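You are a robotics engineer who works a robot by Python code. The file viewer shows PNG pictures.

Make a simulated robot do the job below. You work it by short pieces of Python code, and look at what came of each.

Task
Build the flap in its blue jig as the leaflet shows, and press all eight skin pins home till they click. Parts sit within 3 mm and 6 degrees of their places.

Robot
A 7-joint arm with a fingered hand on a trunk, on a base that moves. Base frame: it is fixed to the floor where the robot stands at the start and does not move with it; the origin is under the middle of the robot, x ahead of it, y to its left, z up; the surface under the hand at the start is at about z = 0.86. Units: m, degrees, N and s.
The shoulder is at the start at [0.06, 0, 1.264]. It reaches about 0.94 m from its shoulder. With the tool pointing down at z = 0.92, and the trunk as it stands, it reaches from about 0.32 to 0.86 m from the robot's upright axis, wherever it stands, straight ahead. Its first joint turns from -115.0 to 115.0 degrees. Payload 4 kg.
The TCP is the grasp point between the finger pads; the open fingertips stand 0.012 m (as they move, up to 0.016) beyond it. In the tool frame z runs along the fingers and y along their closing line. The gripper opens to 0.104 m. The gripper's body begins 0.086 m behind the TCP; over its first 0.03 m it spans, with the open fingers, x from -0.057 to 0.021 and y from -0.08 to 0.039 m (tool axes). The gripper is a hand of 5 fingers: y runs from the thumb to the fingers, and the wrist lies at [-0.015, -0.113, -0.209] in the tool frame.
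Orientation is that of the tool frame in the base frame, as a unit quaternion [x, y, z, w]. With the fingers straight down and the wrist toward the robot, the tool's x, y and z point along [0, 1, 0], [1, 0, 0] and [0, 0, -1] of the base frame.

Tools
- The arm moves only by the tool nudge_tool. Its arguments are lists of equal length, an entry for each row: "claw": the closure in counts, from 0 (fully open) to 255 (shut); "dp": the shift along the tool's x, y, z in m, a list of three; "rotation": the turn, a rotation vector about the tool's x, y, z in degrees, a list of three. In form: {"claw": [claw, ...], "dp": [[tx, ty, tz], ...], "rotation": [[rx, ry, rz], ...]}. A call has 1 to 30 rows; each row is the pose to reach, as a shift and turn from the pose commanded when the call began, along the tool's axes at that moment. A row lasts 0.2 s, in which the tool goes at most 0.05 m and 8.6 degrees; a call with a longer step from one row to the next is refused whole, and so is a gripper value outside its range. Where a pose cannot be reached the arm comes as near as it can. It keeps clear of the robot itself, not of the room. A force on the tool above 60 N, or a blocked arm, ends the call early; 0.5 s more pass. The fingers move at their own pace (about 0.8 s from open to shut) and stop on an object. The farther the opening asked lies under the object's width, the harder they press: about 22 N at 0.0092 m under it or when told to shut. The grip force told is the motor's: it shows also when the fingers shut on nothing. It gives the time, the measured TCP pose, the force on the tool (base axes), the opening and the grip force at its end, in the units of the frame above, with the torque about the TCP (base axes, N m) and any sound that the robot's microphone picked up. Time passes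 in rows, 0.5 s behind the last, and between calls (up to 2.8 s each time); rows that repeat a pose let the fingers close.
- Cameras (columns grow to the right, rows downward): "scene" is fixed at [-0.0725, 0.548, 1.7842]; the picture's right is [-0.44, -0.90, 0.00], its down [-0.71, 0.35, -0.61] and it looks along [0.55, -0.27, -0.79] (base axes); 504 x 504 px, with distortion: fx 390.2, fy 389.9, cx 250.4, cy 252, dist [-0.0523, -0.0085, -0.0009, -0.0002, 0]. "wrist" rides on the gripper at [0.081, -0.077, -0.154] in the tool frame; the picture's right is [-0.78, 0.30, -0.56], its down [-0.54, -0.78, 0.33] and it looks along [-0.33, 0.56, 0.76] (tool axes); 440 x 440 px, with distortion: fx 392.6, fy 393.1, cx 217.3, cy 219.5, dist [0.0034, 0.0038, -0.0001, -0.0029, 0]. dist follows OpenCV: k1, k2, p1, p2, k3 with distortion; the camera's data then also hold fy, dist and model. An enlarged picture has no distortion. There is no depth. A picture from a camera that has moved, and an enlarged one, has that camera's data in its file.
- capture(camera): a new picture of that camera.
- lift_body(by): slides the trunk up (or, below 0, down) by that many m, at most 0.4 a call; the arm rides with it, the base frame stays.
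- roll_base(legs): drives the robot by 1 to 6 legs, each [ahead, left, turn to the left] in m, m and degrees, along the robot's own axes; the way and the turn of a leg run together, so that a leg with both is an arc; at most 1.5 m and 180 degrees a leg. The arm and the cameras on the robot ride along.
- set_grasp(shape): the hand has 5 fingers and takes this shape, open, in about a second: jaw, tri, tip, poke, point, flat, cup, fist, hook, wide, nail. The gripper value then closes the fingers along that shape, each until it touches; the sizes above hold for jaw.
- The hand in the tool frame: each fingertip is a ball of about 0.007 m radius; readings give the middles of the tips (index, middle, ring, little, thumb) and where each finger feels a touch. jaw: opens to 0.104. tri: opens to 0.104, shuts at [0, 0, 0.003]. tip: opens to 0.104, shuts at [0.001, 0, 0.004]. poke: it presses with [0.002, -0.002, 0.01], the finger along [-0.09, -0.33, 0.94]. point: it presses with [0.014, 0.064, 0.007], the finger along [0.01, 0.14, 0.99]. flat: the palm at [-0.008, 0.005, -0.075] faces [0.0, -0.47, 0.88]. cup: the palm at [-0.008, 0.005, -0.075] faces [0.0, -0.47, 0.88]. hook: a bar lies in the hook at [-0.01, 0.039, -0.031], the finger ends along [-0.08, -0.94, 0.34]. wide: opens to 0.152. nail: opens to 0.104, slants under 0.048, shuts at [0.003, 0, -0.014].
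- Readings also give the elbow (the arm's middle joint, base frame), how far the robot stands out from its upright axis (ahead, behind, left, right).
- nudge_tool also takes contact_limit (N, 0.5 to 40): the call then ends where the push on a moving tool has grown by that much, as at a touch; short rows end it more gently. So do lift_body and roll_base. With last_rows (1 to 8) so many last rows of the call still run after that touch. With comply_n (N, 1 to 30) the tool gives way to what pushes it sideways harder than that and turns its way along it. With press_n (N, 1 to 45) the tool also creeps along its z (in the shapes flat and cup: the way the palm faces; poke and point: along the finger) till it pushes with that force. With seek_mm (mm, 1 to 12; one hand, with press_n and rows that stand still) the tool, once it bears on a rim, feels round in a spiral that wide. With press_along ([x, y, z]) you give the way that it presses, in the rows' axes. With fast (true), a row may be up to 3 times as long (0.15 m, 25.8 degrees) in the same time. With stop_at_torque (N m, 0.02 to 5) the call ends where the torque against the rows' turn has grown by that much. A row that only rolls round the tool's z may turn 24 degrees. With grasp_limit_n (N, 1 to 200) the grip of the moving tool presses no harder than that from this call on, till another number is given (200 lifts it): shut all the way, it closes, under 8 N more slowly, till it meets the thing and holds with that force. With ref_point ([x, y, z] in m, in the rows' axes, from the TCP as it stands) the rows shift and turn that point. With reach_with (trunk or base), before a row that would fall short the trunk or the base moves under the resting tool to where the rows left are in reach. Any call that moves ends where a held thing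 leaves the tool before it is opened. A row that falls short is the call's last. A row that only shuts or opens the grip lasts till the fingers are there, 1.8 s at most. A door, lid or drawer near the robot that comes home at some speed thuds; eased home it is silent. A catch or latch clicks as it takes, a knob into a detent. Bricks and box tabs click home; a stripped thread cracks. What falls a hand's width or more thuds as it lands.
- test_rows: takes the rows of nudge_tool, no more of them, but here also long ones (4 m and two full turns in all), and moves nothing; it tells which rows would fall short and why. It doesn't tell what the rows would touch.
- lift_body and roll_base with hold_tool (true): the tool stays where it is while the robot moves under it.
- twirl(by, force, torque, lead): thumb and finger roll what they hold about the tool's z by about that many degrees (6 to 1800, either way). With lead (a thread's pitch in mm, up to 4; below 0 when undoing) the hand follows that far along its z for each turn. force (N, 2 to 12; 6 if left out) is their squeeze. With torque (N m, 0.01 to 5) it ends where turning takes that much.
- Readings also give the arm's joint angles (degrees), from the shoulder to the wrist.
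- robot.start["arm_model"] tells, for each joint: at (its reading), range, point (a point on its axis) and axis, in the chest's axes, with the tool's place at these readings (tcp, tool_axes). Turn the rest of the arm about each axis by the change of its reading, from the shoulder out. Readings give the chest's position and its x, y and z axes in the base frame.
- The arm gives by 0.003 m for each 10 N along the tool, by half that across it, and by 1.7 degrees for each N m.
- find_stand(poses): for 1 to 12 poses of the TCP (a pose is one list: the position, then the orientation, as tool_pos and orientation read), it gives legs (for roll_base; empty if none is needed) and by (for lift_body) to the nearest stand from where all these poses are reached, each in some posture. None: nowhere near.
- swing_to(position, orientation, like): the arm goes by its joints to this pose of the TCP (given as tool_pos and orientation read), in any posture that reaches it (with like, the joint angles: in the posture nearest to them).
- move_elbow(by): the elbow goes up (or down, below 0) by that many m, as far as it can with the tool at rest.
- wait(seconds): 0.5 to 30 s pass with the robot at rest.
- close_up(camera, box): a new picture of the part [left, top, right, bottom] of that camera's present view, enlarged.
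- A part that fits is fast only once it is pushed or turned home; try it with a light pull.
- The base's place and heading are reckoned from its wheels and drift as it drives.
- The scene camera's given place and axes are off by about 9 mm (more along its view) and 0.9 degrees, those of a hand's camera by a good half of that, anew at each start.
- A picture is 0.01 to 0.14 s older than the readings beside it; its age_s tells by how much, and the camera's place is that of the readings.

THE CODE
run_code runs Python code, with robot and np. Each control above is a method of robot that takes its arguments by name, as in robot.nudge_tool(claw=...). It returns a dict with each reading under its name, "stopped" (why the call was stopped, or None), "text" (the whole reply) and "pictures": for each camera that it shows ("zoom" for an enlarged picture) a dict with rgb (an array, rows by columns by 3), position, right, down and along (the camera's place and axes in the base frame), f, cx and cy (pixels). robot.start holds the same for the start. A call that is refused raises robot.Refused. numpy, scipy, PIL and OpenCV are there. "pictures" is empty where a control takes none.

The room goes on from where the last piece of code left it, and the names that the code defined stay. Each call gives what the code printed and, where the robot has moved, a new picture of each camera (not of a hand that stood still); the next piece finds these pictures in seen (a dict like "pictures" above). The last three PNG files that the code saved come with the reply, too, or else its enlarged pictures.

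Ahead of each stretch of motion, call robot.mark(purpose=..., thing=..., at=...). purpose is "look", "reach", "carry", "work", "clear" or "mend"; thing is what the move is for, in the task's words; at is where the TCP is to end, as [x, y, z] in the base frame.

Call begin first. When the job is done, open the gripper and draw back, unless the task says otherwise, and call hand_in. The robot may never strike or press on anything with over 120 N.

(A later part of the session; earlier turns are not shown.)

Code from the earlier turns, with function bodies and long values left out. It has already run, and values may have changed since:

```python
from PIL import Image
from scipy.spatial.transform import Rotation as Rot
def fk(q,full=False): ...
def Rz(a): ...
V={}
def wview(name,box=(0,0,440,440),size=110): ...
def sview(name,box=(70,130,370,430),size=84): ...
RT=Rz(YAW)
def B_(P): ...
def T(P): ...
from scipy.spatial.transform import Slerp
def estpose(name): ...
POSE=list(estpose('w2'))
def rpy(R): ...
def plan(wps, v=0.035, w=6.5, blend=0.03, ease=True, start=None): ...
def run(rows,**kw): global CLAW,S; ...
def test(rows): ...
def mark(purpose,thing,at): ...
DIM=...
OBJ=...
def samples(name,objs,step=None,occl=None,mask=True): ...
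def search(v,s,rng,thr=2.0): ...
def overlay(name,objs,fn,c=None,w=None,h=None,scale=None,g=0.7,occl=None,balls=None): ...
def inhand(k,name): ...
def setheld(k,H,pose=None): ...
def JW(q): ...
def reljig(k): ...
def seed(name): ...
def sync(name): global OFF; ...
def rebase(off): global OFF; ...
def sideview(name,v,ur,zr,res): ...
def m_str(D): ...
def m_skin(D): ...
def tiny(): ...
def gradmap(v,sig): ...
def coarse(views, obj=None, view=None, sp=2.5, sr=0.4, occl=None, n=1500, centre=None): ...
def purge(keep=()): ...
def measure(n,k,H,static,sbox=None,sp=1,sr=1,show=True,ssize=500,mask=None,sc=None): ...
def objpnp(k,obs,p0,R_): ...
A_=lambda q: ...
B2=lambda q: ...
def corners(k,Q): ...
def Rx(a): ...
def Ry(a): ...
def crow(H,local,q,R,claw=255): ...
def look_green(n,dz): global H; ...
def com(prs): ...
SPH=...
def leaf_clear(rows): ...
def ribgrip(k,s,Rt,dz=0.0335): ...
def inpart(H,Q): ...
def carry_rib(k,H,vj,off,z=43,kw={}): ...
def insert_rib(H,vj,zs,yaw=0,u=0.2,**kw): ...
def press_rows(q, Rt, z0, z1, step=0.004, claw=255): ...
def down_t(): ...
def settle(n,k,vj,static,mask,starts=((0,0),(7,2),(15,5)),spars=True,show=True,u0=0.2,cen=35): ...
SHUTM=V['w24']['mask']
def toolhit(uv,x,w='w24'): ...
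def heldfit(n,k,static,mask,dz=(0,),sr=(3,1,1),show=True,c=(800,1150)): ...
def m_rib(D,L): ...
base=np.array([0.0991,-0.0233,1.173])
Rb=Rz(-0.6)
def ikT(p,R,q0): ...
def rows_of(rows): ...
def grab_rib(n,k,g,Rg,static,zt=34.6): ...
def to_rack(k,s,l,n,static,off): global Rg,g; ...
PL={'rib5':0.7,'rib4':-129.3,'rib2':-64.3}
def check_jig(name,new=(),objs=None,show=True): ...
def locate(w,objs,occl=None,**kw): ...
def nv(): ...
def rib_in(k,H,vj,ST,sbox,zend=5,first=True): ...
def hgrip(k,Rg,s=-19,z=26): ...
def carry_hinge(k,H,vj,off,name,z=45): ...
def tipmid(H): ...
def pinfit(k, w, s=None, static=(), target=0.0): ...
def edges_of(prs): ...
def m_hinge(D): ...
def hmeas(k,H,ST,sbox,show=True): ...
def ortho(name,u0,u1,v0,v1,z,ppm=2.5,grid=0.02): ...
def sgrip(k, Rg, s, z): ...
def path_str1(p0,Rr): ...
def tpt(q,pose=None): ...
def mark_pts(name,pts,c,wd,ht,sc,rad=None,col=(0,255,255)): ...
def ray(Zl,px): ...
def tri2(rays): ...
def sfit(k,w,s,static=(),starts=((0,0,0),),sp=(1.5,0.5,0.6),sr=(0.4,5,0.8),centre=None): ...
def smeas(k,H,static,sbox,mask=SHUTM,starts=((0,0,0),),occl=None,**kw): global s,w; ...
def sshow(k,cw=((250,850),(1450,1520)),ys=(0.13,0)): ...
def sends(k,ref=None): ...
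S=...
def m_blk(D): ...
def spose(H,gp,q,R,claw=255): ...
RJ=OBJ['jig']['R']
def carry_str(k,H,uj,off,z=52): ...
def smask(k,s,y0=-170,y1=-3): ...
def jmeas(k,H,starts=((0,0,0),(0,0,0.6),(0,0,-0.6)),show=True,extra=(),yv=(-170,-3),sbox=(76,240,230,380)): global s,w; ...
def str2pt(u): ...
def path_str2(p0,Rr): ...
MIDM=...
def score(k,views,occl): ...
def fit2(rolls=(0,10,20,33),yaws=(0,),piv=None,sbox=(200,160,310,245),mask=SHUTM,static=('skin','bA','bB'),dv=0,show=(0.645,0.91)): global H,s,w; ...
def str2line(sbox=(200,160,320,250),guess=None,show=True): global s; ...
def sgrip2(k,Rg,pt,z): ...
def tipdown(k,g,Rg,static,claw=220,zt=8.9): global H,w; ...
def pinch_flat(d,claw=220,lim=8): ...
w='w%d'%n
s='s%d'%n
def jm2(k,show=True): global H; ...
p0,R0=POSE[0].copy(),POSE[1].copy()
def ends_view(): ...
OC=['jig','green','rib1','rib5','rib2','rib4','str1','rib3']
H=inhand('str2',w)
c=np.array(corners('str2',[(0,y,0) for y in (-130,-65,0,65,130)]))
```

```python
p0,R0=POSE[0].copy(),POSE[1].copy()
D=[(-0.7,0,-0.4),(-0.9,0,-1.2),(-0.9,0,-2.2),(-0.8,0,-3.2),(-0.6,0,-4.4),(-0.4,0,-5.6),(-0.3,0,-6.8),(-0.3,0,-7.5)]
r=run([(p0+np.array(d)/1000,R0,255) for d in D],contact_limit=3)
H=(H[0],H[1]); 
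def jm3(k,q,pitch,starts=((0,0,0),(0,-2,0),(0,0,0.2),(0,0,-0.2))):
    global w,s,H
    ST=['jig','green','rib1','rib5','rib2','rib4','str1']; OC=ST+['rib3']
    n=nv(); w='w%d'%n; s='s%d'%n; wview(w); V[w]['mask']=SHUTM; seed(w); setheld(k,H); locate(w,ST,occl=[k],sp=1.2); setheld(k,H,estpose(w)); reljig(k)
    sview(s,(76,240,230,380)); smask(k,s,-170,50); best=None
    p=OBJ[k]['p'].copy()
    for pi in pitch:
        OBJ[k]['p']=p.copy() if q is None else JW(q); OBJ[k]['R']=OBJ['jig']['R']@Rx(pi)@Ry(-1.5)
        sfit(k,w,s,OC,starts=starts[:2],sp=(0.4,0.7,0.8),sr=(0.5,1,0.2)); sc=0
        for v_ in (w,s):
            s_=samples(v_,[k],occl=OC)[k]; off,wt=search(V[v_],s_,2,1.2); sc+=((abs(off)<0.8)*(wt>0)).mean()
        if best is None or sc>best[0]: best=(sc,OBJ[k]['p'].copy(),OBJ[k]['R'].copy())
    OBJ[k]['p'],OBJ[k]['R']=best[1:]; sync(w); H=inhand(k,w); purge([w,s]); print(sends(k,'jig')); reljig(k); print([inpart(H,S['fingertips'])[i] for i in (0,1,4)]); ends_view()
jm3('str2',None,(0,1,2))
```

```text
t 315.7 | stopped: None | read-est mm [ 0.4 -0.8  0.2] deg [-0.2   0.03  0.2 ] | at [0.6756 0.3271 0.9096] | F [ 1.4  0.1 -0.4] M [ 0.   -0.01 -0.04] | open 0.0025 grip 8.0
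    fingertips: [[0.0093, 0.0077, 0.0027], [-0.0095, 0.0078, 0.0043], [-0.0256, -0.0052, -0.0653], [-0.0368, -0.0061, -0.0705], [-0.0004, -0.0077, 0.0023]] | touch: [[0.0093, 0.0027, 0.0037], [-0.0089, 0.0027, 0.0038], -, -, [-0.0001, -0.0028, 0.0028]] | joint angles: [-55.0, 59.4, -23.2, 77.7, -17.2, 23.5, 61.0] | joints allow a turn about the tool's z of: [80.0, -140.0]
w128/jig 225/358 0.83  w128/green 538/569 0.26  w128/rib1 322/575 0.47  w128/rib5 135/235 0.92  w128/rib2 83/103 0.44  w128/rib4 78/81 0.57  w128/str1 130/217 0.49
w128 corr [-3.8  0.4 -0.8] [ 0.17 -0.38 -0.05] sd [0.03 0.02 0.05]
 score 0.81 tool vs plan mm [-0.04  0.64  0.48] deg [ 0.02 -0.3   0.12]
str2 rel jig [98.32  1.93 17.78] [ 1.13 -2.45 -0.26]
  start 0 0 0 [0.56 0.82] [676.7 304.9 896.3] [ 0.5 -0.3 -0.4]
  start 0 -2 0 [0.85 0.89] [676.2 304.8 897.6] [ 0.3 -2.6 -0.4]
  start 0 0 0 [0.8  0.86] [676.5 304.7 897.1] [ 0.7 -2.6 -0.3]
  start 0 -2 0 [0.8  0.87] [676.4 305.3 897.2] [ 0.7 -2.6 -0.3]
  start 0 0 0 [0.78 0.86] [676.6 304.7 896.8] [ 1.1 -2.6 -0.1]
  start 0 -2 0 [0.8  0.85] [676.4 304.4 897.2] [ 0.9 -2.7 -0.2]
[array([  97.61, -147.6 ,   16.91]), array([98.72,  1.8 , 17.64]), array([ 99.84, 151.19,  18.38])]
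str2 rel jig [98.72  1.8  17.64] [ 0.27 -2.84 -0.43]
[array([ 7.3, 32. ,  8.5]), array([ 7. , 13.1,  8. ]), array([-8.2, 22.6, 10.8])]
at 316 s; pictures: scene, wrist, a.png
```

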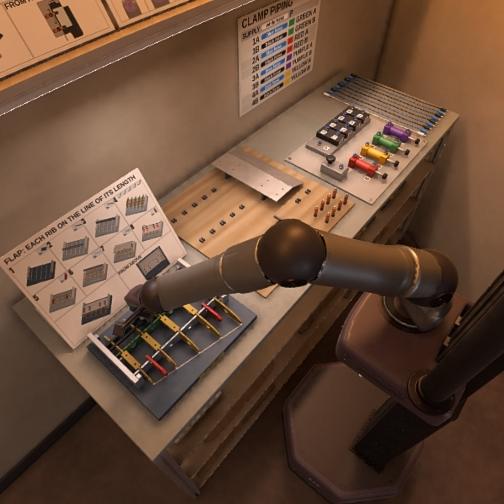

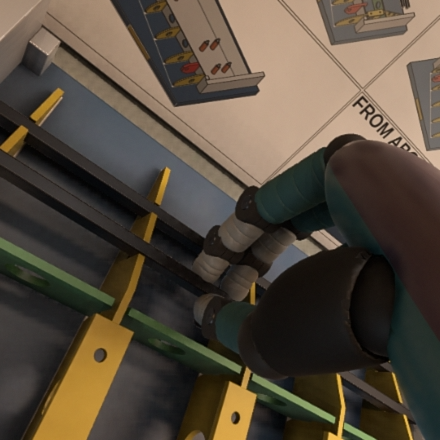

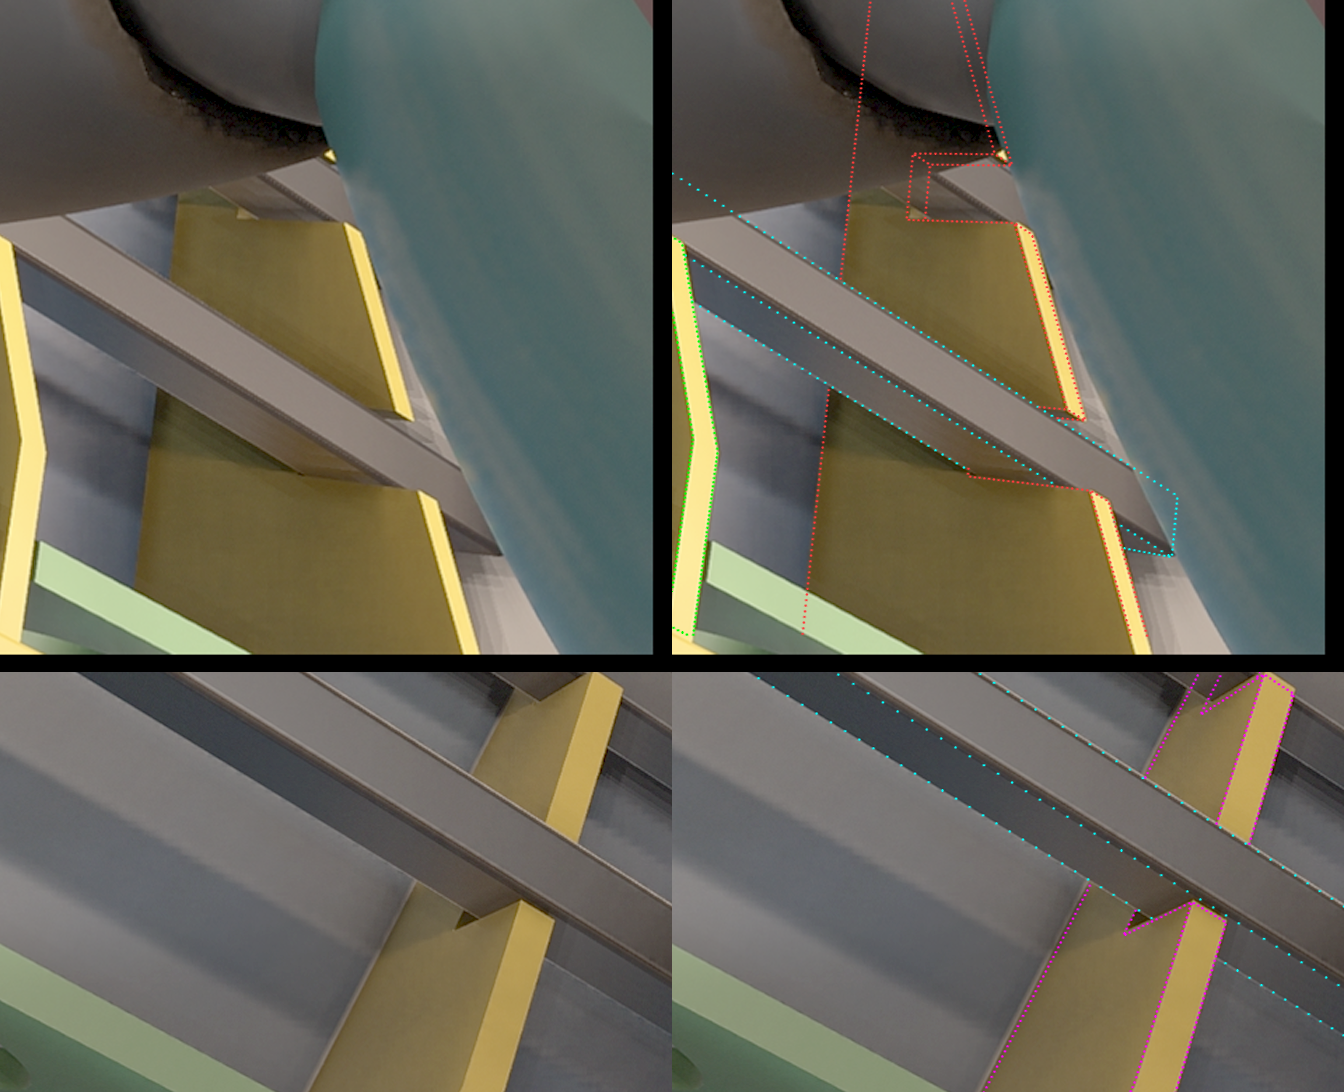

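```python
p0,R0=POSE[0].copy(),POSE[1].copy()
r=run([(p0+np.array(d)/1000,R0,255) for d in [(0.2,0,-0.8),(0.4,0,-1.5)]]+[(p0+np.array((0.4,0,-1.5))/1000,R0,226)])
p0=POSE[0].copy()
mark('clear','second stringer',p0+[0,-0.005,0.06])
r=run([(p0+np.array(d)/1000,R0,c) for d,c in [((0,0,3),224),((0,0,10),222),((0,0,22),222),((0,-1,38),222),((0,-3,52),222),((0,-5,60),222)]])
OBJ['str2']['p']=JW((98.3,0.8,16.8)); OBJ['str2']['R']=RJ.copy(); check_jig('s129',[],objs=['silver','green']+list(PL)+['str1','str2'])
```

```text
t 317.5 | stopped: None | read-est mm [ 0.9  1.  -2.6] deg [-0.09  0.55  0.23] | at [0.676  0.3277 0.9086] | F [-0.5  0.1 -0.7] M [ 0.01 -0.   -0.02] | open 0.0114 grip 0.1
    fingertips: [[0.0084, 0.0138, 0.0043], [-0.0084, 0.0128, 0.0043], [-0.0247, -0.0074, -0.0559], [-0.036, -0.0077, -0.0627], [-0.0004, -0.0141, 0.0039]] | joint angles: [-55.0, 59.8, -23.2, 77.5, -17.2, 23.4, 61.1] | joints allow a turn about the tool's z of: [80.0, -140.0]
t 319.4 | stopped: None | read-est mm [-0.  -0.6  1.1] deg [-0.09  0.55  0.23] | at [0.676  0.3227 0.9686] | F [-0.  -0.8  0. ] M [-0.    0.02 -0.01] | open 0.0131 grip 0.2
    fingertips: [[0.009, 0.0136, 0.0041], [-0.0078, 0.0136, 0.0045], [-0.0251, -0.0071, -0.0558], [-0.036, -0.0085, -0.0623], [0.0002, -0.0152, 0.0035]] | joint angles: [-54.0, 52.2, -22.2, 79.0, -17.2, 28.3, 57.0] | joints allow a turn about the tool's z of: [90.0, -140.0]
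0.95 silver rel jig [-0.01  0.6  -0.55] [-0.08 -0.54 -0.03]
0.88 green rel jig [70.01  0.67 -0.59] [-0.05 -0.56 -0.02]
0.66 rib5 rel jig [-0.75  0.66 -0.01] [0.13 0.1  0.36]
0.64 rib4 rel jig [  -0.75 -129.68    0.16] [-0.52 -0.01  0.46]
0.74 rib2 rel jig [ -0.7  -64.61  -0.02] [-0.25  0.13  0.11]
0.79 rib1 rel jig [-0.65 65.07 -0.06] [-0.41  0.09  0.21]
0.81 rib3 rel jig [ -0.77 130.62  -0.04] [-0.38 -0.05 -0.4 ]
0.91 h1 rel jig [-0.5  97.63  0.08] [-0.48  0.25  1.7 ]
0.92 h2 rel jig [ -0.46 -97.18  -0.11] [-0.32 -0.24  0.29]
0.57 str1 rel jig [123.17  -0.17   7.27] [-0.5  -3.9  -0.14]
0.29 str2 rel jig [97.36  0.8  16.72] [0.06 2.49 0.02]
at 319 s; pictures: scene, wrist, b.png
```

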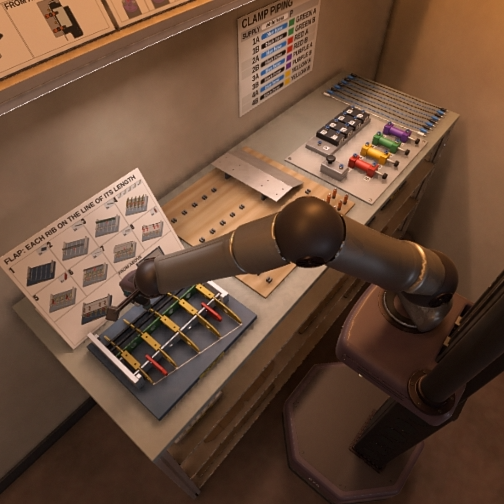

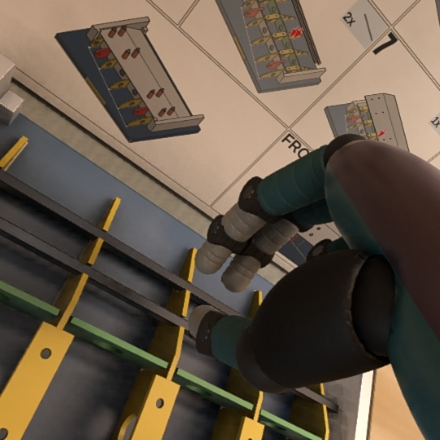

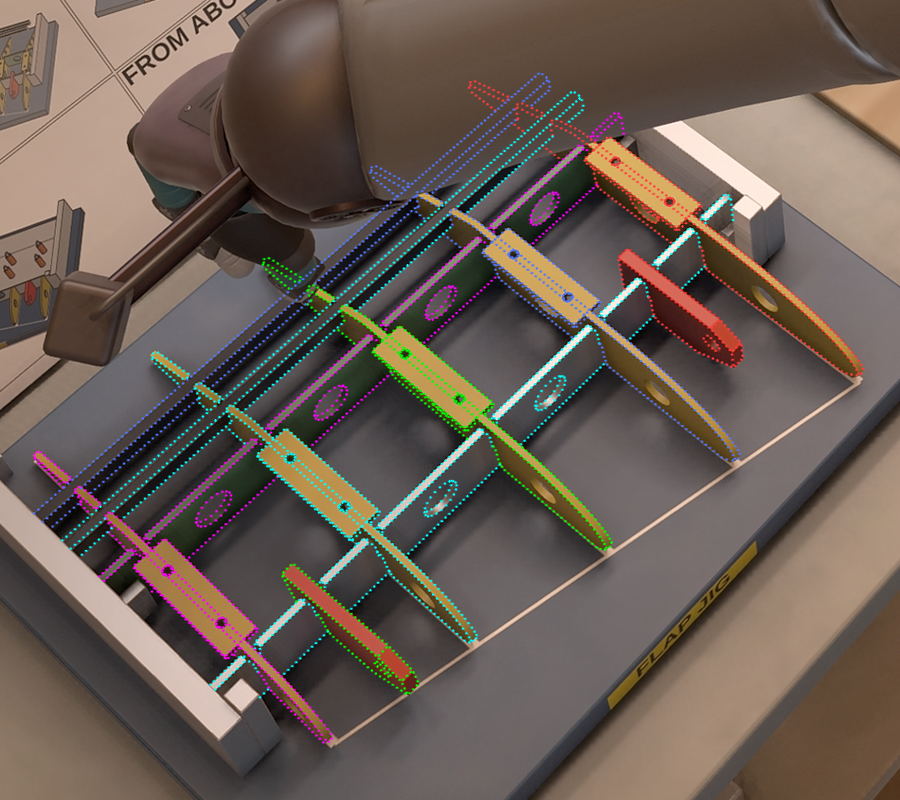

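```python
w='w%d'%nv(); wview(w); V[w]['mask']=SHUTM; seed(w)
locate(w,['jig','green','rib1','rib5','rib2','rib3'],sp=1.2); sync(w)
OBJ['str2']['p']=JW((97.6,0.8,16.8)); OBJ['str2']['R']=RJ.copy()
sfit('str2',w,None,['jig','green','rib1','rib5','rib2','rib4','str1','rib3'],starts=((0,0,0),(0,-2,0)),sp=(0.4,0.5,0.4),sr=(0.2,1,0.1)); print(sends('str2','jig'))
overlay(w,['str2','str1','rib1','rib3','rib5'],'a.png',(500,1150),1000,900,1.1,g=0.55)
r=robot.close_up(camera='wrist',box=[40,0,220,180]); Image.fromarray(r['pictures']['zoom']['rgb']).resize((900,900),Image.LANCZOS).save('b.png')
r=robot.close_up(camera='wrist',box=[300,50,440,190]); Image.fromarray(r['pictures']['zoom']['rgb']).resize((900,900),Image.LANCZOS).save('c.png')
```

```text
w129/jig 240/398 0.74  w129/green 444/456 0.24  w129/rib1 295/447 0.29  w129/rib5 294/394 0.46  w129/rib2 95/147 0.44  w129/rib3 48/48 0.44
w129 corr [-3.5  1.5 -2.9] [ 0.01 -0.01 -0.14] sd [0.06 0.05 0.07]
 score 0.77 tool vs plan mm [ 0.54  0.74 -0.88] deg [-0.11  0.51 -0.03]
  start 0 0 0 [0.64] [674.6 304.  896.4] [-0.1 -2.8 -0. ]
  start 0 -2 0 [0.65] [674.6 303.9 896.4] [-0.1 -2.8 -0. ]
[array([  97.04, -148.54,   16.77]), array([97.11,  0.86, 16.41]), array([ 97.19, 150.26,  16.05])]
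at 319 s; pictures: a.png, b.png, c.png
```

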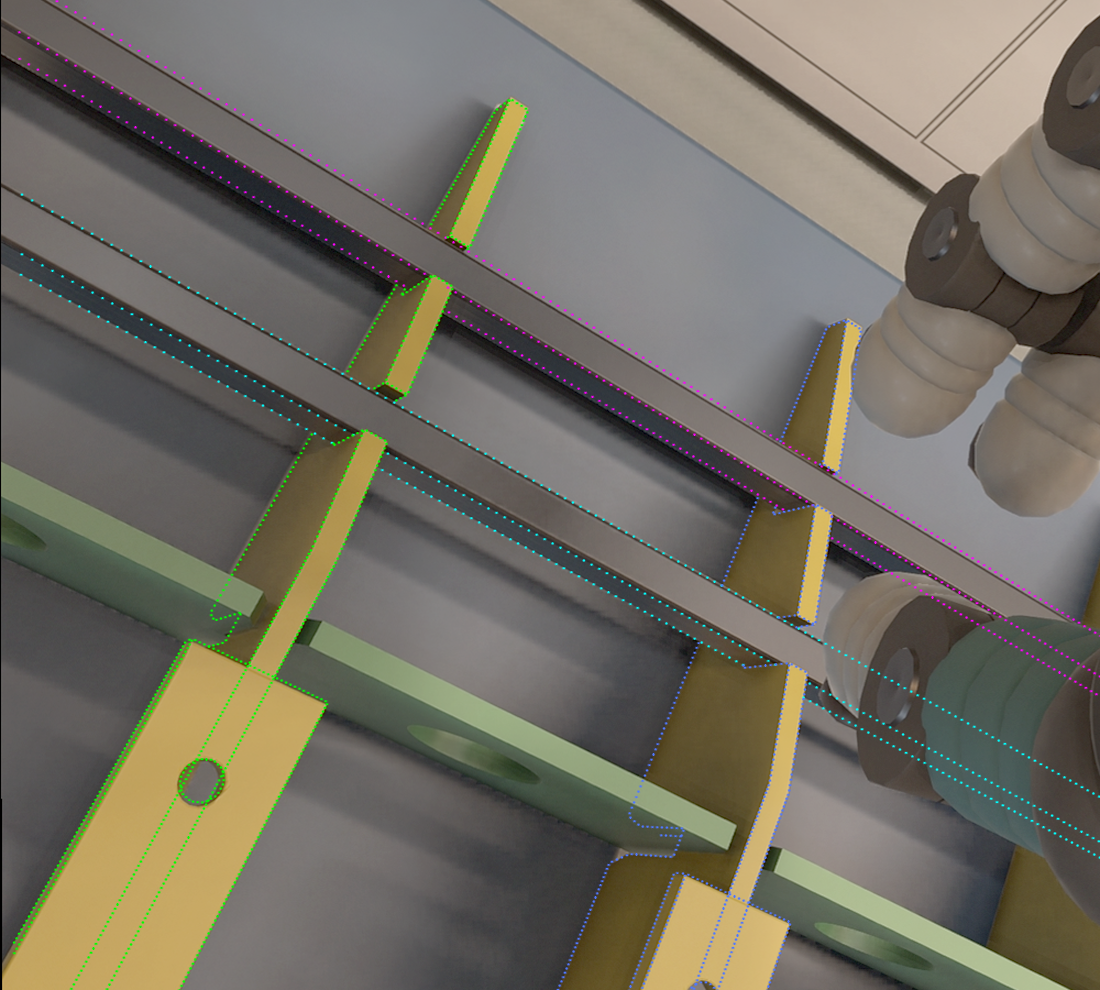

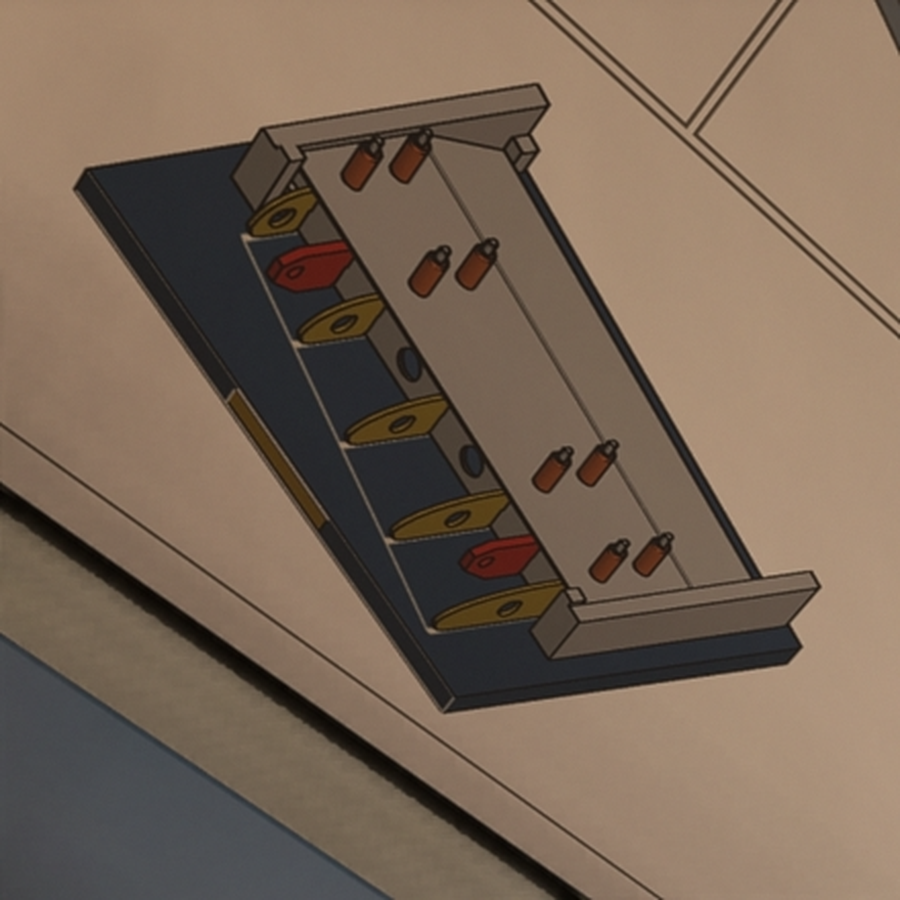

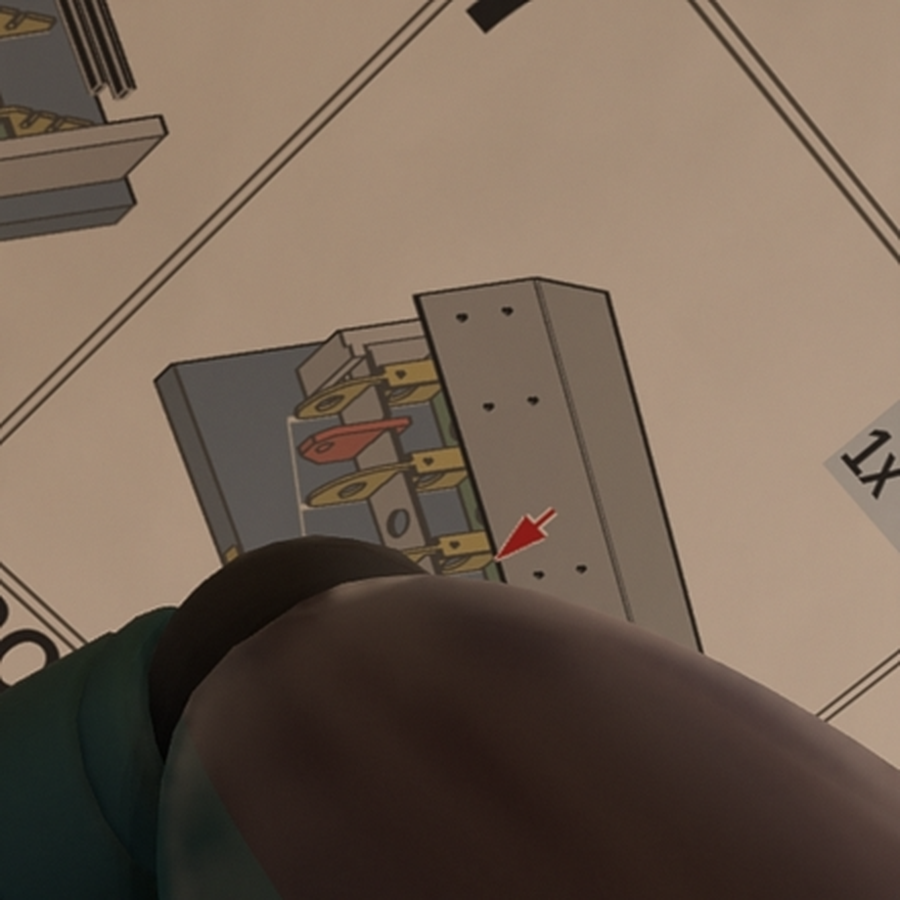

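```python
sview('sk',(190,130,370,250),size=60); V['sk']['mask']=[]
a=overlay('sk',[],'a.png',(0.80,-0.30,0.89),820,640,1.6,g=0.8)
b=overlay('sk',['skin'],'b.png',(0.80,-0.30,0.89),820,640,1.6,g=0.8)
print(OBJ['skin'].keys(), OBJ['skin']['p'], rpy(OBJ['skin']['R']))
print([k for k in OBJ]); print(DIM)
print(robot.start['arm_model'])
print(S['text'])
```

```text
dict_keys(['fn', 'p', 'R']) [ 0.8299 -0.2435  0.9073] [ -0.1675   0.1676 -89.9269]
['silver', 'green', 'jig', 'rib1', 'rib2', 'rib3', 'rib4', 'rib5', 'h1', 'h2', 'str1', 'str2', 'skin', 'bA', 'bB']
{'sL': np.float64(150.07081853260152), 'sT': np.float64(1.523303207314951), 'sH': 35.6, 'sw': np.float64(1.9181494538112978), 'sc': np.float64(3.6126674765958247), 'hw': np.float64(3.3474264552325286), 'sr': np.float64(9.154530693930433), 'sz': np.float64(17.69332748077088), 'pitch': 65.0, 'jw': np.float64(151.0138494984216), 'jt': np.float64(11.565560105909876), 'jH': np.float64(41.64225823176643), 'ju0': np.float64(-21.651443623178285), 'ju1': np.float64(167.4203861372747), 'gap': np.float64(69.97528934247597), 'bw': np.float64(1.6015592335192985), 'bo': np.float64(8.765087552663557), 'bc': np.float64(3.9441098519151527), 'bH': np.float64(19.619088732383727), 'bv': np.float64(139.18475958054475), 'pv': np.float64(141.40618838452784), 'pH': np.float64(45.344565335773176), 'pu': np.float64(-10.79483691697538), 'ru': np.float64(156.74592519685868), 'rH': np.float64(17.28666852514687), 'l1': np.float64(155.189386881902), 'l0': -39.0, 'lstep': 14.0, 'lw': np.float64(2.2658677494900457), 'rHt': 36.0, 'rT': np.float64(1.5450171851792134), 'rtail': np.float64(154.65596798522714), 'rtz': 6.0, 'rbend': 78.0, 'n1': 98.0, 'n2': 123.0, 'nw': np.float64(3.5717746845844762), 'n1z': 16.8, 'n2z': 7.3, 'f0': np.float64(5.9161159350686825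), 'f1': np.float64(64.22372158627438), 'fw': np.float64(8.013723862490556), 'ft': 3.0, 'h0': np.float64(18.03663214830363), 'h1': np.float64(52.114910639586775), 'hr': np.float64(2.216258497330667), 'mr': np.float64(9.118070294260827), 'mz': np.float64(14.8890784517503), 'hT': np.float64(3.0099390211489934), 'hH': np.float64(34.408250103906674), 'hb': np.float64(15.820902270980781), 'hn': np.float64(-52.423667300610184), 'strL': 149.4, 'strW': 2.9, 'strH': 9.3, 'kL': 150.0, 'k0': -10.0, 'kb': 78.4, 'k1': 155.5, 'kd': 30.0, 'kt': 1.0, 'khr': np.float64(1.9977410620024527), 'ne': np.float64(1.0371026258744276), 'nb': np.float64(6.513412074363658), 'nz': np.float64(8.688048856663107), 'nu': 0.0, 'nm1': np.float64(0.44470282953347434), 'nm2': np.float64(1.1763277701791006), 'nm3': np.float64(0.8101945914669362), 'nm4': np.float64(-0.19519092560190465), 'ha': np.float64(-29.021303233939967), 'hz0': np.float64(13.307898760704735), 'hz1': np.float64(27.74816244544483), 'hc': np.float64(-40.313132644509224), 'hhu': np.float64(-39.73054973377852), 'hhz': np.float64(20.534153962719227), 'hhr': np.float64(5.026085679767407), 'gL': np.float64(14.830478085052745), 'gW': np.float64(2.86709193162829), 'gH': np.float64(7.550986751106818)}
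{'at': [20.32, 19.81, 5.98, 126.64, -72.08, -7.49, 58.91], 'range': [[-112.0, 112.0], [-18.0, 155.0], [-147.0, 147.0], [2.0, 152.0], [-164.0, 164.0], [-115.0, 115.0], [-172.0, 172.0]], 'point': [[0.0588, -0.0004, -0.0998], [0.0587, -0.0004, 0.0002], [0.0919, -0.0128, 0.099], [0.1695, -0.0418, 0.3296], [0.2305, -0.0543, 0.2364], [0.3601, -0.0809, 0.0386], [0.4023, -0.0809, -0.0173]], 'axis': [[0.0011, 0.0004, -1.0], [0.3472, 0.9378, 0.0007], [0.3168, -0.118, 0.9411], [0.2533, 0.9667, 0.0359], [0.5443, -0.1117, -0.8314], [-0.683, 0.5164, -0.5166], [0.6032, 0.0, -0.7976]], 'slides': [False, False, False, False, False, False, False], 'tcp': [0.4739, -0.0659, -0.1705], 'tool_axes': [[0.0001, 1.0, 0.0], [1.0, -0.0001, 0.0017], [0.0017, 0.0, -1.0]]}
clock: 319.4
tool_pos: [0.4755, 0.5826, 0.9705]
orientation: [0.543, 0.839, -0.036, 0.011]
force: [0.3, -0.7, 0.0]
torque: [-0.01, 0.02, -0.01]
opening: 0.0131
grip_force: 0.2
shape: tri
fingertips: [[0.009, 0.0136, 0.0041], [-0.0078, 0.0136, 0.0045], [-0.0251, -0.0071, -0.0558], [-0.036, -0.0085, -0.0623], [0.0002, -0.0152, 0.0035]]
joint angles: [-54.0, 52.2, -22.2, 79.0, -17.2, 28.3, 57.0]
elbow: [0.2049, 0.3177, 1.3952]
joints allow a turn about the tool's z of: [90.0, -140.0]
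trunk travel left (down, up): [-0.761, 0.229]
robot x, y, heading: [0.1032, 0.0178, 25.2]
stands out: [0.633, 0.276, 0.409, 0.276]
chest position: [0.0995, 0.0247, 1.182]
chest axes: [[0.9073, 0.4205, -0.0015], [-0.4205, 0.9073, -0.0021], [0.0004, 0.0025, 1.0]]
at 319 s; pictures: a.png, b.png
```

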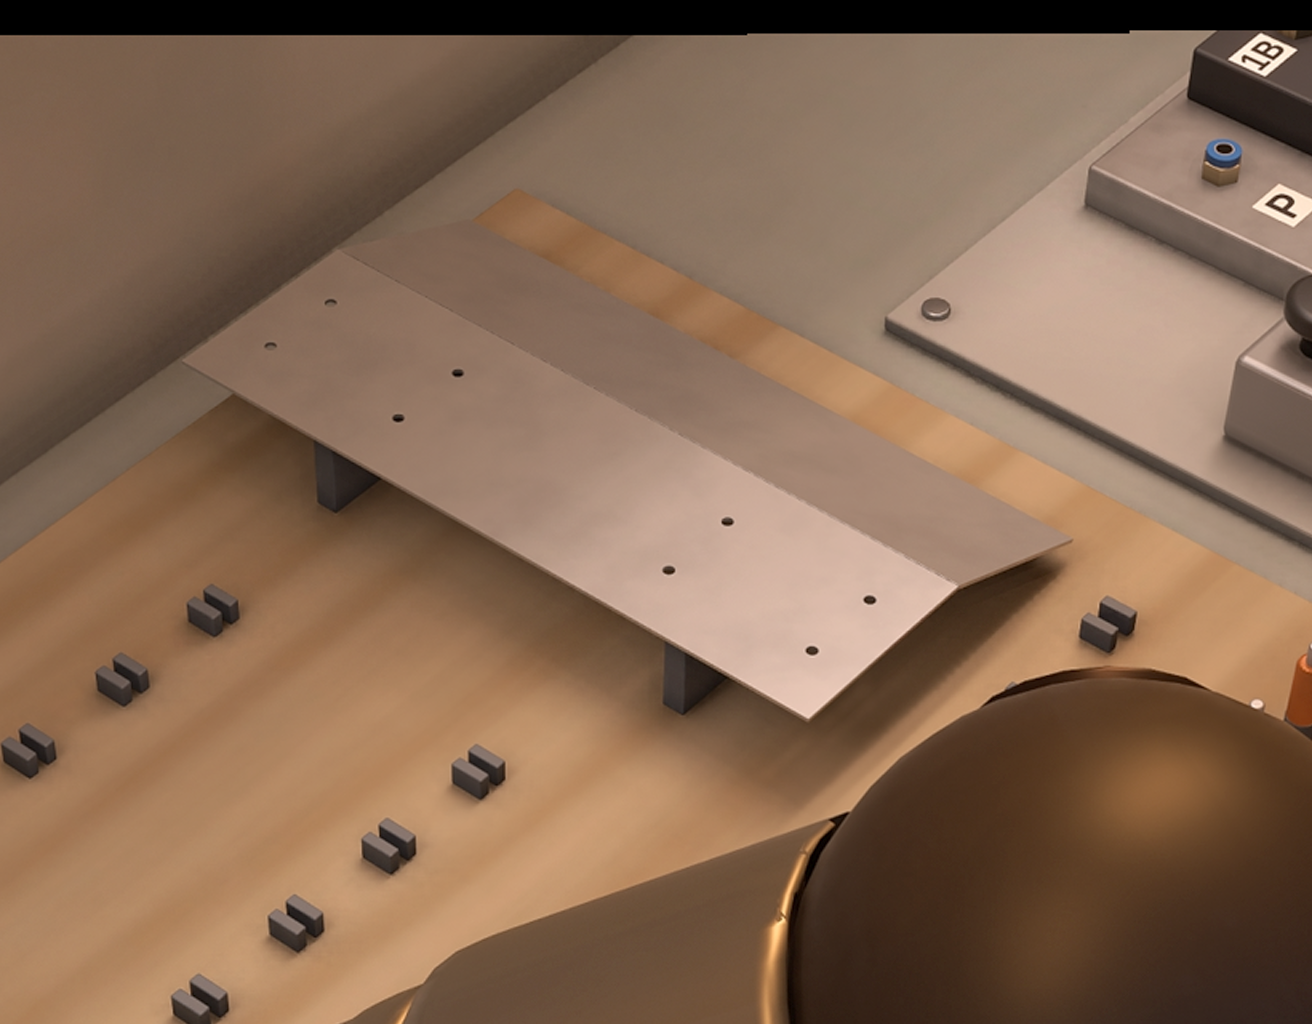

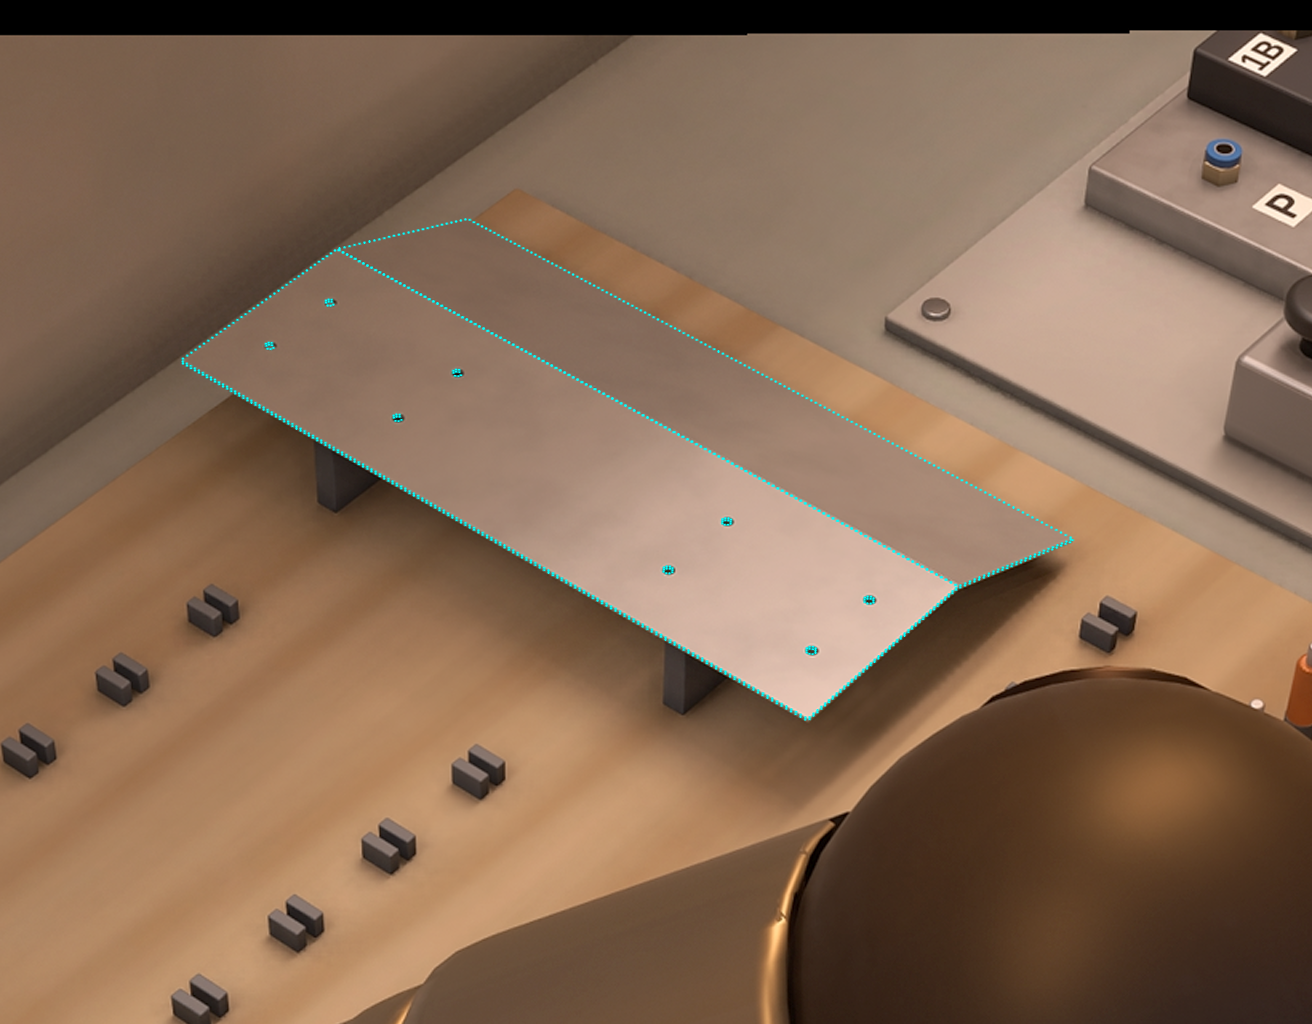

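```python
R0=np.array([[0,1,0],[1,0,0],[0,0,-1.]])
print(base,Rb,SPH)
print(T(S['chest_position']) if 'chest_position' in S else list(S))
```

```text
[ 0.0991 -0.0233  1.173 ] [[ 0.9999  0.0105  0.    ]
 [-0.0105  0.9999 -0.    ]
 [-0.      0.      1.    ]] [((0.081, -0.077, -0.154), 0.028), ((-0.015, -0.113, -0.209), 0.048), ((0.035, -0.095, -0.185), 0.02), ((-0.018, -0.06, -0.14), 0.045), ((-0.018, -0.01, -0.095), 0.048), ((0, -0.04, -0.05), 0.025), ((0, 0.03, -0.04), 0.025), ((0, 0, 0), 0.025)]
['stopped', 'text', 'clock', 'tool_pos', 'orientation', 'force', 'torque', 'opening', 'grip_force', 'shape', 'fingertips', 'joint angles', 'elbow', "joints allow a turn about the tool's z of", 'trunk travel left (down, up)', 'robot x, y, heading', 'stands out', 'chest position', 'chest axes', 'pictures']
at 319 s; pictures: none, as the robot has not moved
```

```python
base=T(S['chest position']); Rb=RT.T@np.array(S['chest axes']).T; print(base)
def palm(yaw,al): return Rz(yaw)@Ry(al)@np.array([[0,-1,0],[0,0,-1],[1,0,0.]]).T
print(palm(0,15).round(2))
q=np.array(S['joint angles'])
def follow(rows,q,every=1,pr=True):
    out=[]
    for i,(p,R,c) in enumerate(rows):
        q,e,a=ikT(p,R,q); pts=fk(q,True)[2]@Rb.T+base; out.append(q)
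        if pr and (i%every==0 or i==len(rows)-1): print(i,p.round(3),q.round(0),round(e,1),round(a,1),'elbow',pts[3].round(2),'wrist',pts[5].round(2))
    return q
pre=np.array([0.83,-0.205,0.912])
rows=plan([((0.68,0.27,1.03),POSE[1],215),((0.78,-0.08,1.0),palm(-85,25),210),(pre,palm(-90,15),210)],v=0.045,w=8)
print(len(rows)); q1=follow(rows,q,2)
rows2=plan([((0.83,-0.26,0.907),palm(-90,15),210),((0.82,-0.26,1.03),palm(-90,0),255),((0.62,0.30,1.03),palm(0,0),255),((0.62,0.30,0.97),palm(0,0),255),((0.57,0.30,0.93),palm(0,35),210)],v=0.045,w=8,start=rows[-1])
q2=follow(rows2,q1,2); test(rows)
```

```text
[ 0.1005 -0.0205  1.182 ]
[[ 0.   -0.26  0.97]
 [-1.    0.    0.  ]
 [ 0.   -0.97 -0.26]]
21
0 [0.677 0.309 0.984] [-53.  50. -22.  81. -17.  28.  56.] 0.0 0.0 elbow [0.32 0.19 1.41] wrist [0.57 0.31 1.2 ]
2 [0.684 0.255 1.029] [-45.  41. -18.  85. -17.  31.  43.] 0.0 0.0 elbow [0.32 0.14 1.44] wrist [0.59 0.26 1.25]
4 [0.699 0.205 1.024] [-33.  42.  -8.  81. -16.  36.  20.] 0.0 0.0 elbow [0.36 0.1  1.44] wrist [0.63 0.22 1.25]
6 [0.713 0.155 1.02 ] [-23.  45.  -2.  76. -16.  44.   0.] 0.0 0.0 elbow [0.39 0.07 1.43] wrist [0.67 0.18 1.25]
8 [0.727 0.105 1.016] [-17.  49.   2.  69. -17.  52. -18.] 0.0 0.0 elbow [0.41 0.05 1.41] wrist [0.7  0.15 1.25]
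10 [0.741 0.056 1.012] [-13.  53.   4.  63. -20.  59. -34.] 0.0 0.0 elbow [0.43 0.04 1.39] wrist [0.73 0.13 1.24]
12 [0.755 0.006 1.007] [-11.  57.   4.  58. -24.  65. -49.] 0.0 0.0 elbow [0.45 0.03 1.37] wrist [0.76 0.1  1.22]
14 [ 0.77  -0.044  1.003] [ -8.  61.   4.  54. -29.  69. -64.] 0.0 0.0 elbow [0.46 0.02 1.35] wrist [0.77 0.08 1.21]
16 [ 0.787 -0.098  0.987] [ -6.  66.   2.  49. -33.  70. -75.] 0.0 0.0 elbow [0.48 0.01 1.32] wrist [0.79 0.05 1.17]
18 [ 0.814 -0.166  0.939] [ -3.  79.  -1.  34. -36.  71. -77.] 0.0 0.0 elbow [ 0.5  -0.01  1.25] wrist [ 0.83 -0.    1.11]
20 [ 0.83  -0.205  0.912] [ -0.  91.  -3.  15. -37.  77. -81.] 0.0 0.0 elbow [ 0.51 -0.02  1.17] wrist [ 0.85 -0.03  1.08]
0 [ 0.83  -0.227  0.91 ] [  2.  92.  -3.  14. -37.  76. -82.] 0.0 0.0 elbow [ 0.51 -0.04  1.17] wrist [ 0.85 -0.05  1.07]
2 [ 0.826 -0.26   0.96 ] [  2.  86.  -6.  21. -40.  74. -81.] 0.0 0.0 elbow [ 0.51 -0.04  1.21] wrist [ 0.84 -0.07  1.1 ]
4 [ 0.814 -0.244  1.03 ] [ -3.  75. -11.  38. -45.  71. -76.] 0.0 0.0 elbow [ 0.5  -0.01  1.27] wrist [ 0.82 -0.03  1.14]
6 [ 0.785 -0.162  1.03 ] [-13.  61. -12.  66. -52.  58. -67.] 0.0 0.0 elbow [0.46 0.05 1.35] wrist [0.74 0.04 1.14]
8 [ 0.756 -0.08   1.03 ] [-23.  54. -13.  82. -60.  49. -59.] 0.0 0.0 elbow [0.42 0.09 1.39] wrist [0.67 0.11 1.14]
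10 [0.726 0.002 1.03 ] [-33.  48. -12.  94. -69.  44. -52.] 0.0 0.0 elbow [0.38 0.12 1.41] wrist [0.6  0.17 1.14]
12 [0.697 0.085 1.03 ] [-42.  45. -11. 101. -77.  42. -46.] 0.0 0.0 elbow [0.35 0.14 1.43] wrist [0.53 0.22 1.14]
14 [0.668 0.167 1.03 ] [-49.  43.  -9. 105. -85.  40. -42.] 0.0 0.0 elbow [0.32 0.16 1.44] wrist [0.48 0.26 1.14]
16 [0.638 0.249 1.03 ] [-55.  42.  -7. 106. -92.  39. -40.] 0.0 0.0 elbow [0.3  0.17 1.44] wrist [0.43 0.29 1.14]
18 [0.62  0.3   0.997] [ -58.   47.   -5.  105. -101.   38.  -34.] 0.0 0.0 elbow [0.3  0.2  1.42] wrist [0.41 0.32 1.11]
20 [0.605 0.3   0.958] [-53.  48.  -1. 104. -91.  32. -45.] 0.0 0.0 elbow [0.32 0.19 1.42] wrist [0.42 0.32 1.11]
22 [0.583 0.3   0.94 ] [-39.  46.  14. 101. -68.  32. -74.] 0.0 0.0 elbow [0.36 0.14 1.42] wrist [0.44 0.32 1.13]
24 [0.57 0.3  0.93] [-31.  48.  23.  99. -57.  36. -88.] 0.0 0.0 elbow [0.38 0.11 1.42] wrist [0.46 0.32 1.14]
every row is in reach
fingertips at the last pose, as now bent (base frame): [[0.835, 0.169, 0.899], [0.851, 0.177, 0.899], [0.843, 0.231, 0.935], [0.85, 0.241, 0.937], [0.846, 0.167, 0.927]]
at 319 s; pictures: scene, wrist
```

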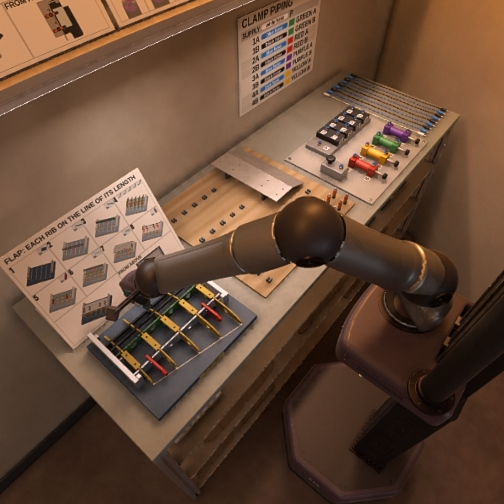

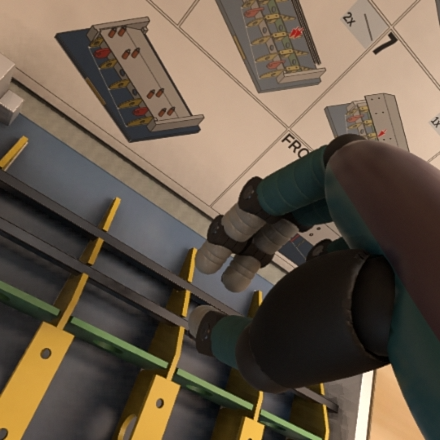

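```python
rebase(np.array([0.002,0,-0.003]))
pre=np.array([0.83,-0.200,0.915]); Rp=palm(-90,15)
sl_=Slerp([0,1],Rot.from_matrix(np.array([POSE[1],Rp])))
rows=plan([((0.69,0.23,1.0),sl_(0.16).as_matrix(),218),((0.795,-0.09,0.975),sl_(0.85).as_matrix(),210),(pre,Rp,210)],v=0.04,w=7.5,blend=0.08)
print(len(rows),leaf_clear(rows)); follow(rows,np.array(S['joint angles']),3)
low=min((p+R@np.array(c))[2]-rad for p,R,_ in rows for c,rad in SPH); print('lowest sphere',low)
test(rows)
mark('reach','skin',(0.83,-0.258,0.908))
r=run(rows)
```

```text
17 0.022
0 [0.684 0.303 0.974] [-50.  51. -19.  79. -17.  29.  51.] 0.0 0.0 elbow [0.34 0.18 1.4 ] wrist [0.59 0.31 1.19]
3 [0.701 0.196 0.997] [-31.  47.  -6.  77. -17.  40.  17.] 0.0 0.0 elbow [0.38 0.11 1.42] wrist [0.65 0.22 1.23]
6 [0.733 0.1   0.99 ] [-19.  53.  -1.  66. -18.  54. -12.] 0.0 0.0 elbow [0.43 0.07 1.39] wrist [0.72 0.16 1.22]
9 [0.764 0.004 0.982] [-12.  63.   0.  52. -23.  66. -36.] 0.0 0.0 elbow [0.46 0.04 1.34] wrist [0.77 0.11 1.2 ]
12 [ 0.796 -0.093  0.97 ] [ -8.  73.  -2.  39. -30.  74. -60.] 0.0 0.0 elbow [0.49 0.02 1.29] wrist [0.82 0.05 1.16]
15 [ 0.826 -0.188  0.922] [ -2.  88.  -4.  20. -34.  76. -78.] 0.0 0.0 elbow [ 0.51 -0.02  1.19] wrist [ 0.84 -0.02  1.09]
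16 [ 0.83  -0.2    0.915] [ -1.  91.  -4.  15. -35.  77. -81.] 0.0 0.0 elbow [ 0.51 -0.02  1.18] wrist [ 0.85 -0.03  1.08]
lowest sphere 0.8713749870154288
every row is in reach
fingertips at the last pose, as now bent (base frame): [[0.827, 0.173, 0.902], [0.843, 0.181, 0.902], [0.835, 0.234, 0.938], [0.843, 0.245, 0.941], [0.838, 0.171, 0.93]]
t 323.4 | stopped: None | read-est mm [ 1.9 -0.7 -1. ] deg [ 0.15 -0.01  0.01] | at [ 0.83  -0.2    0.915] | F [-0.2 -0.4 -0.1] M [-0.02  0.01 -0.02] | open 0.0171 grip 0.0
    fingertips: [[0.0086, 0.0157, 0.0039], [-0.0089, 0.0168, 0.0046], [-0.0251, -0.0071, -0.0558], [-0.036, -0.0085, -0.0623], [-0.0003, -0.0167, 0.0033]] | joint angles: [-0.8, 89.4, -3.5, 17.7, -35.6, 75.9, -80.0] | joints allow a turn about the tool's z of: [160.0, 0.0]
at 323 s; pictures: scene, wrist
```

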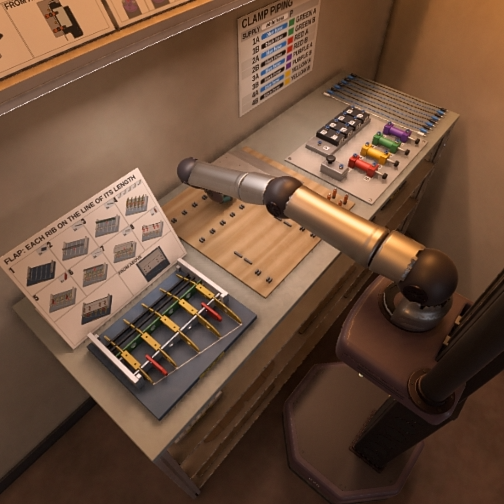

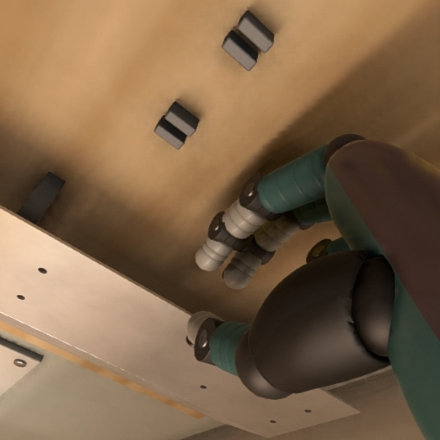

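```python
w='w%d'%nv(); wview(w); V[w]['mask']=MIDM; 
locate(w,['skin'],sp=3,sr=0.5)
overlay(w,['skin'],'a.png',None,None,None,0.68,g=0.75)
tips=np.array([tpt(q,estpose(w)) for q in S['fingertips']]); print(tips)
sview('sp',(160,130,340,250),size=60); V['sp']['mask']=[]
im=mark_pts('sp',tips,(0.83,-0.2,0.9),600,450,2,rad=0.007); Image.fromarray(im).save('b.png')
```

```text
w130/skin 525/689 0.12
w130 corr [ 4.3 -0.8 -3.3] [-0.1  -0.39  0.31] sd [0.72 0.31 0.29]
 score 0.61 tool vs plan mm [ 4.35 -0.83 -1.67] deg [ 0.08 -0.48  0.34]
[[ 0.8259 -0.2006  0.8971]
 [ 0.8434 -0.2009  0.896 ]
 [ 0.859  -0.1487  0.9349]
 [ 0.8698 -0.1427  0.938 ]
 [ 0.8346 -0.2084  0.9286]]
at 323 s; pictures: a.png, b.png
```

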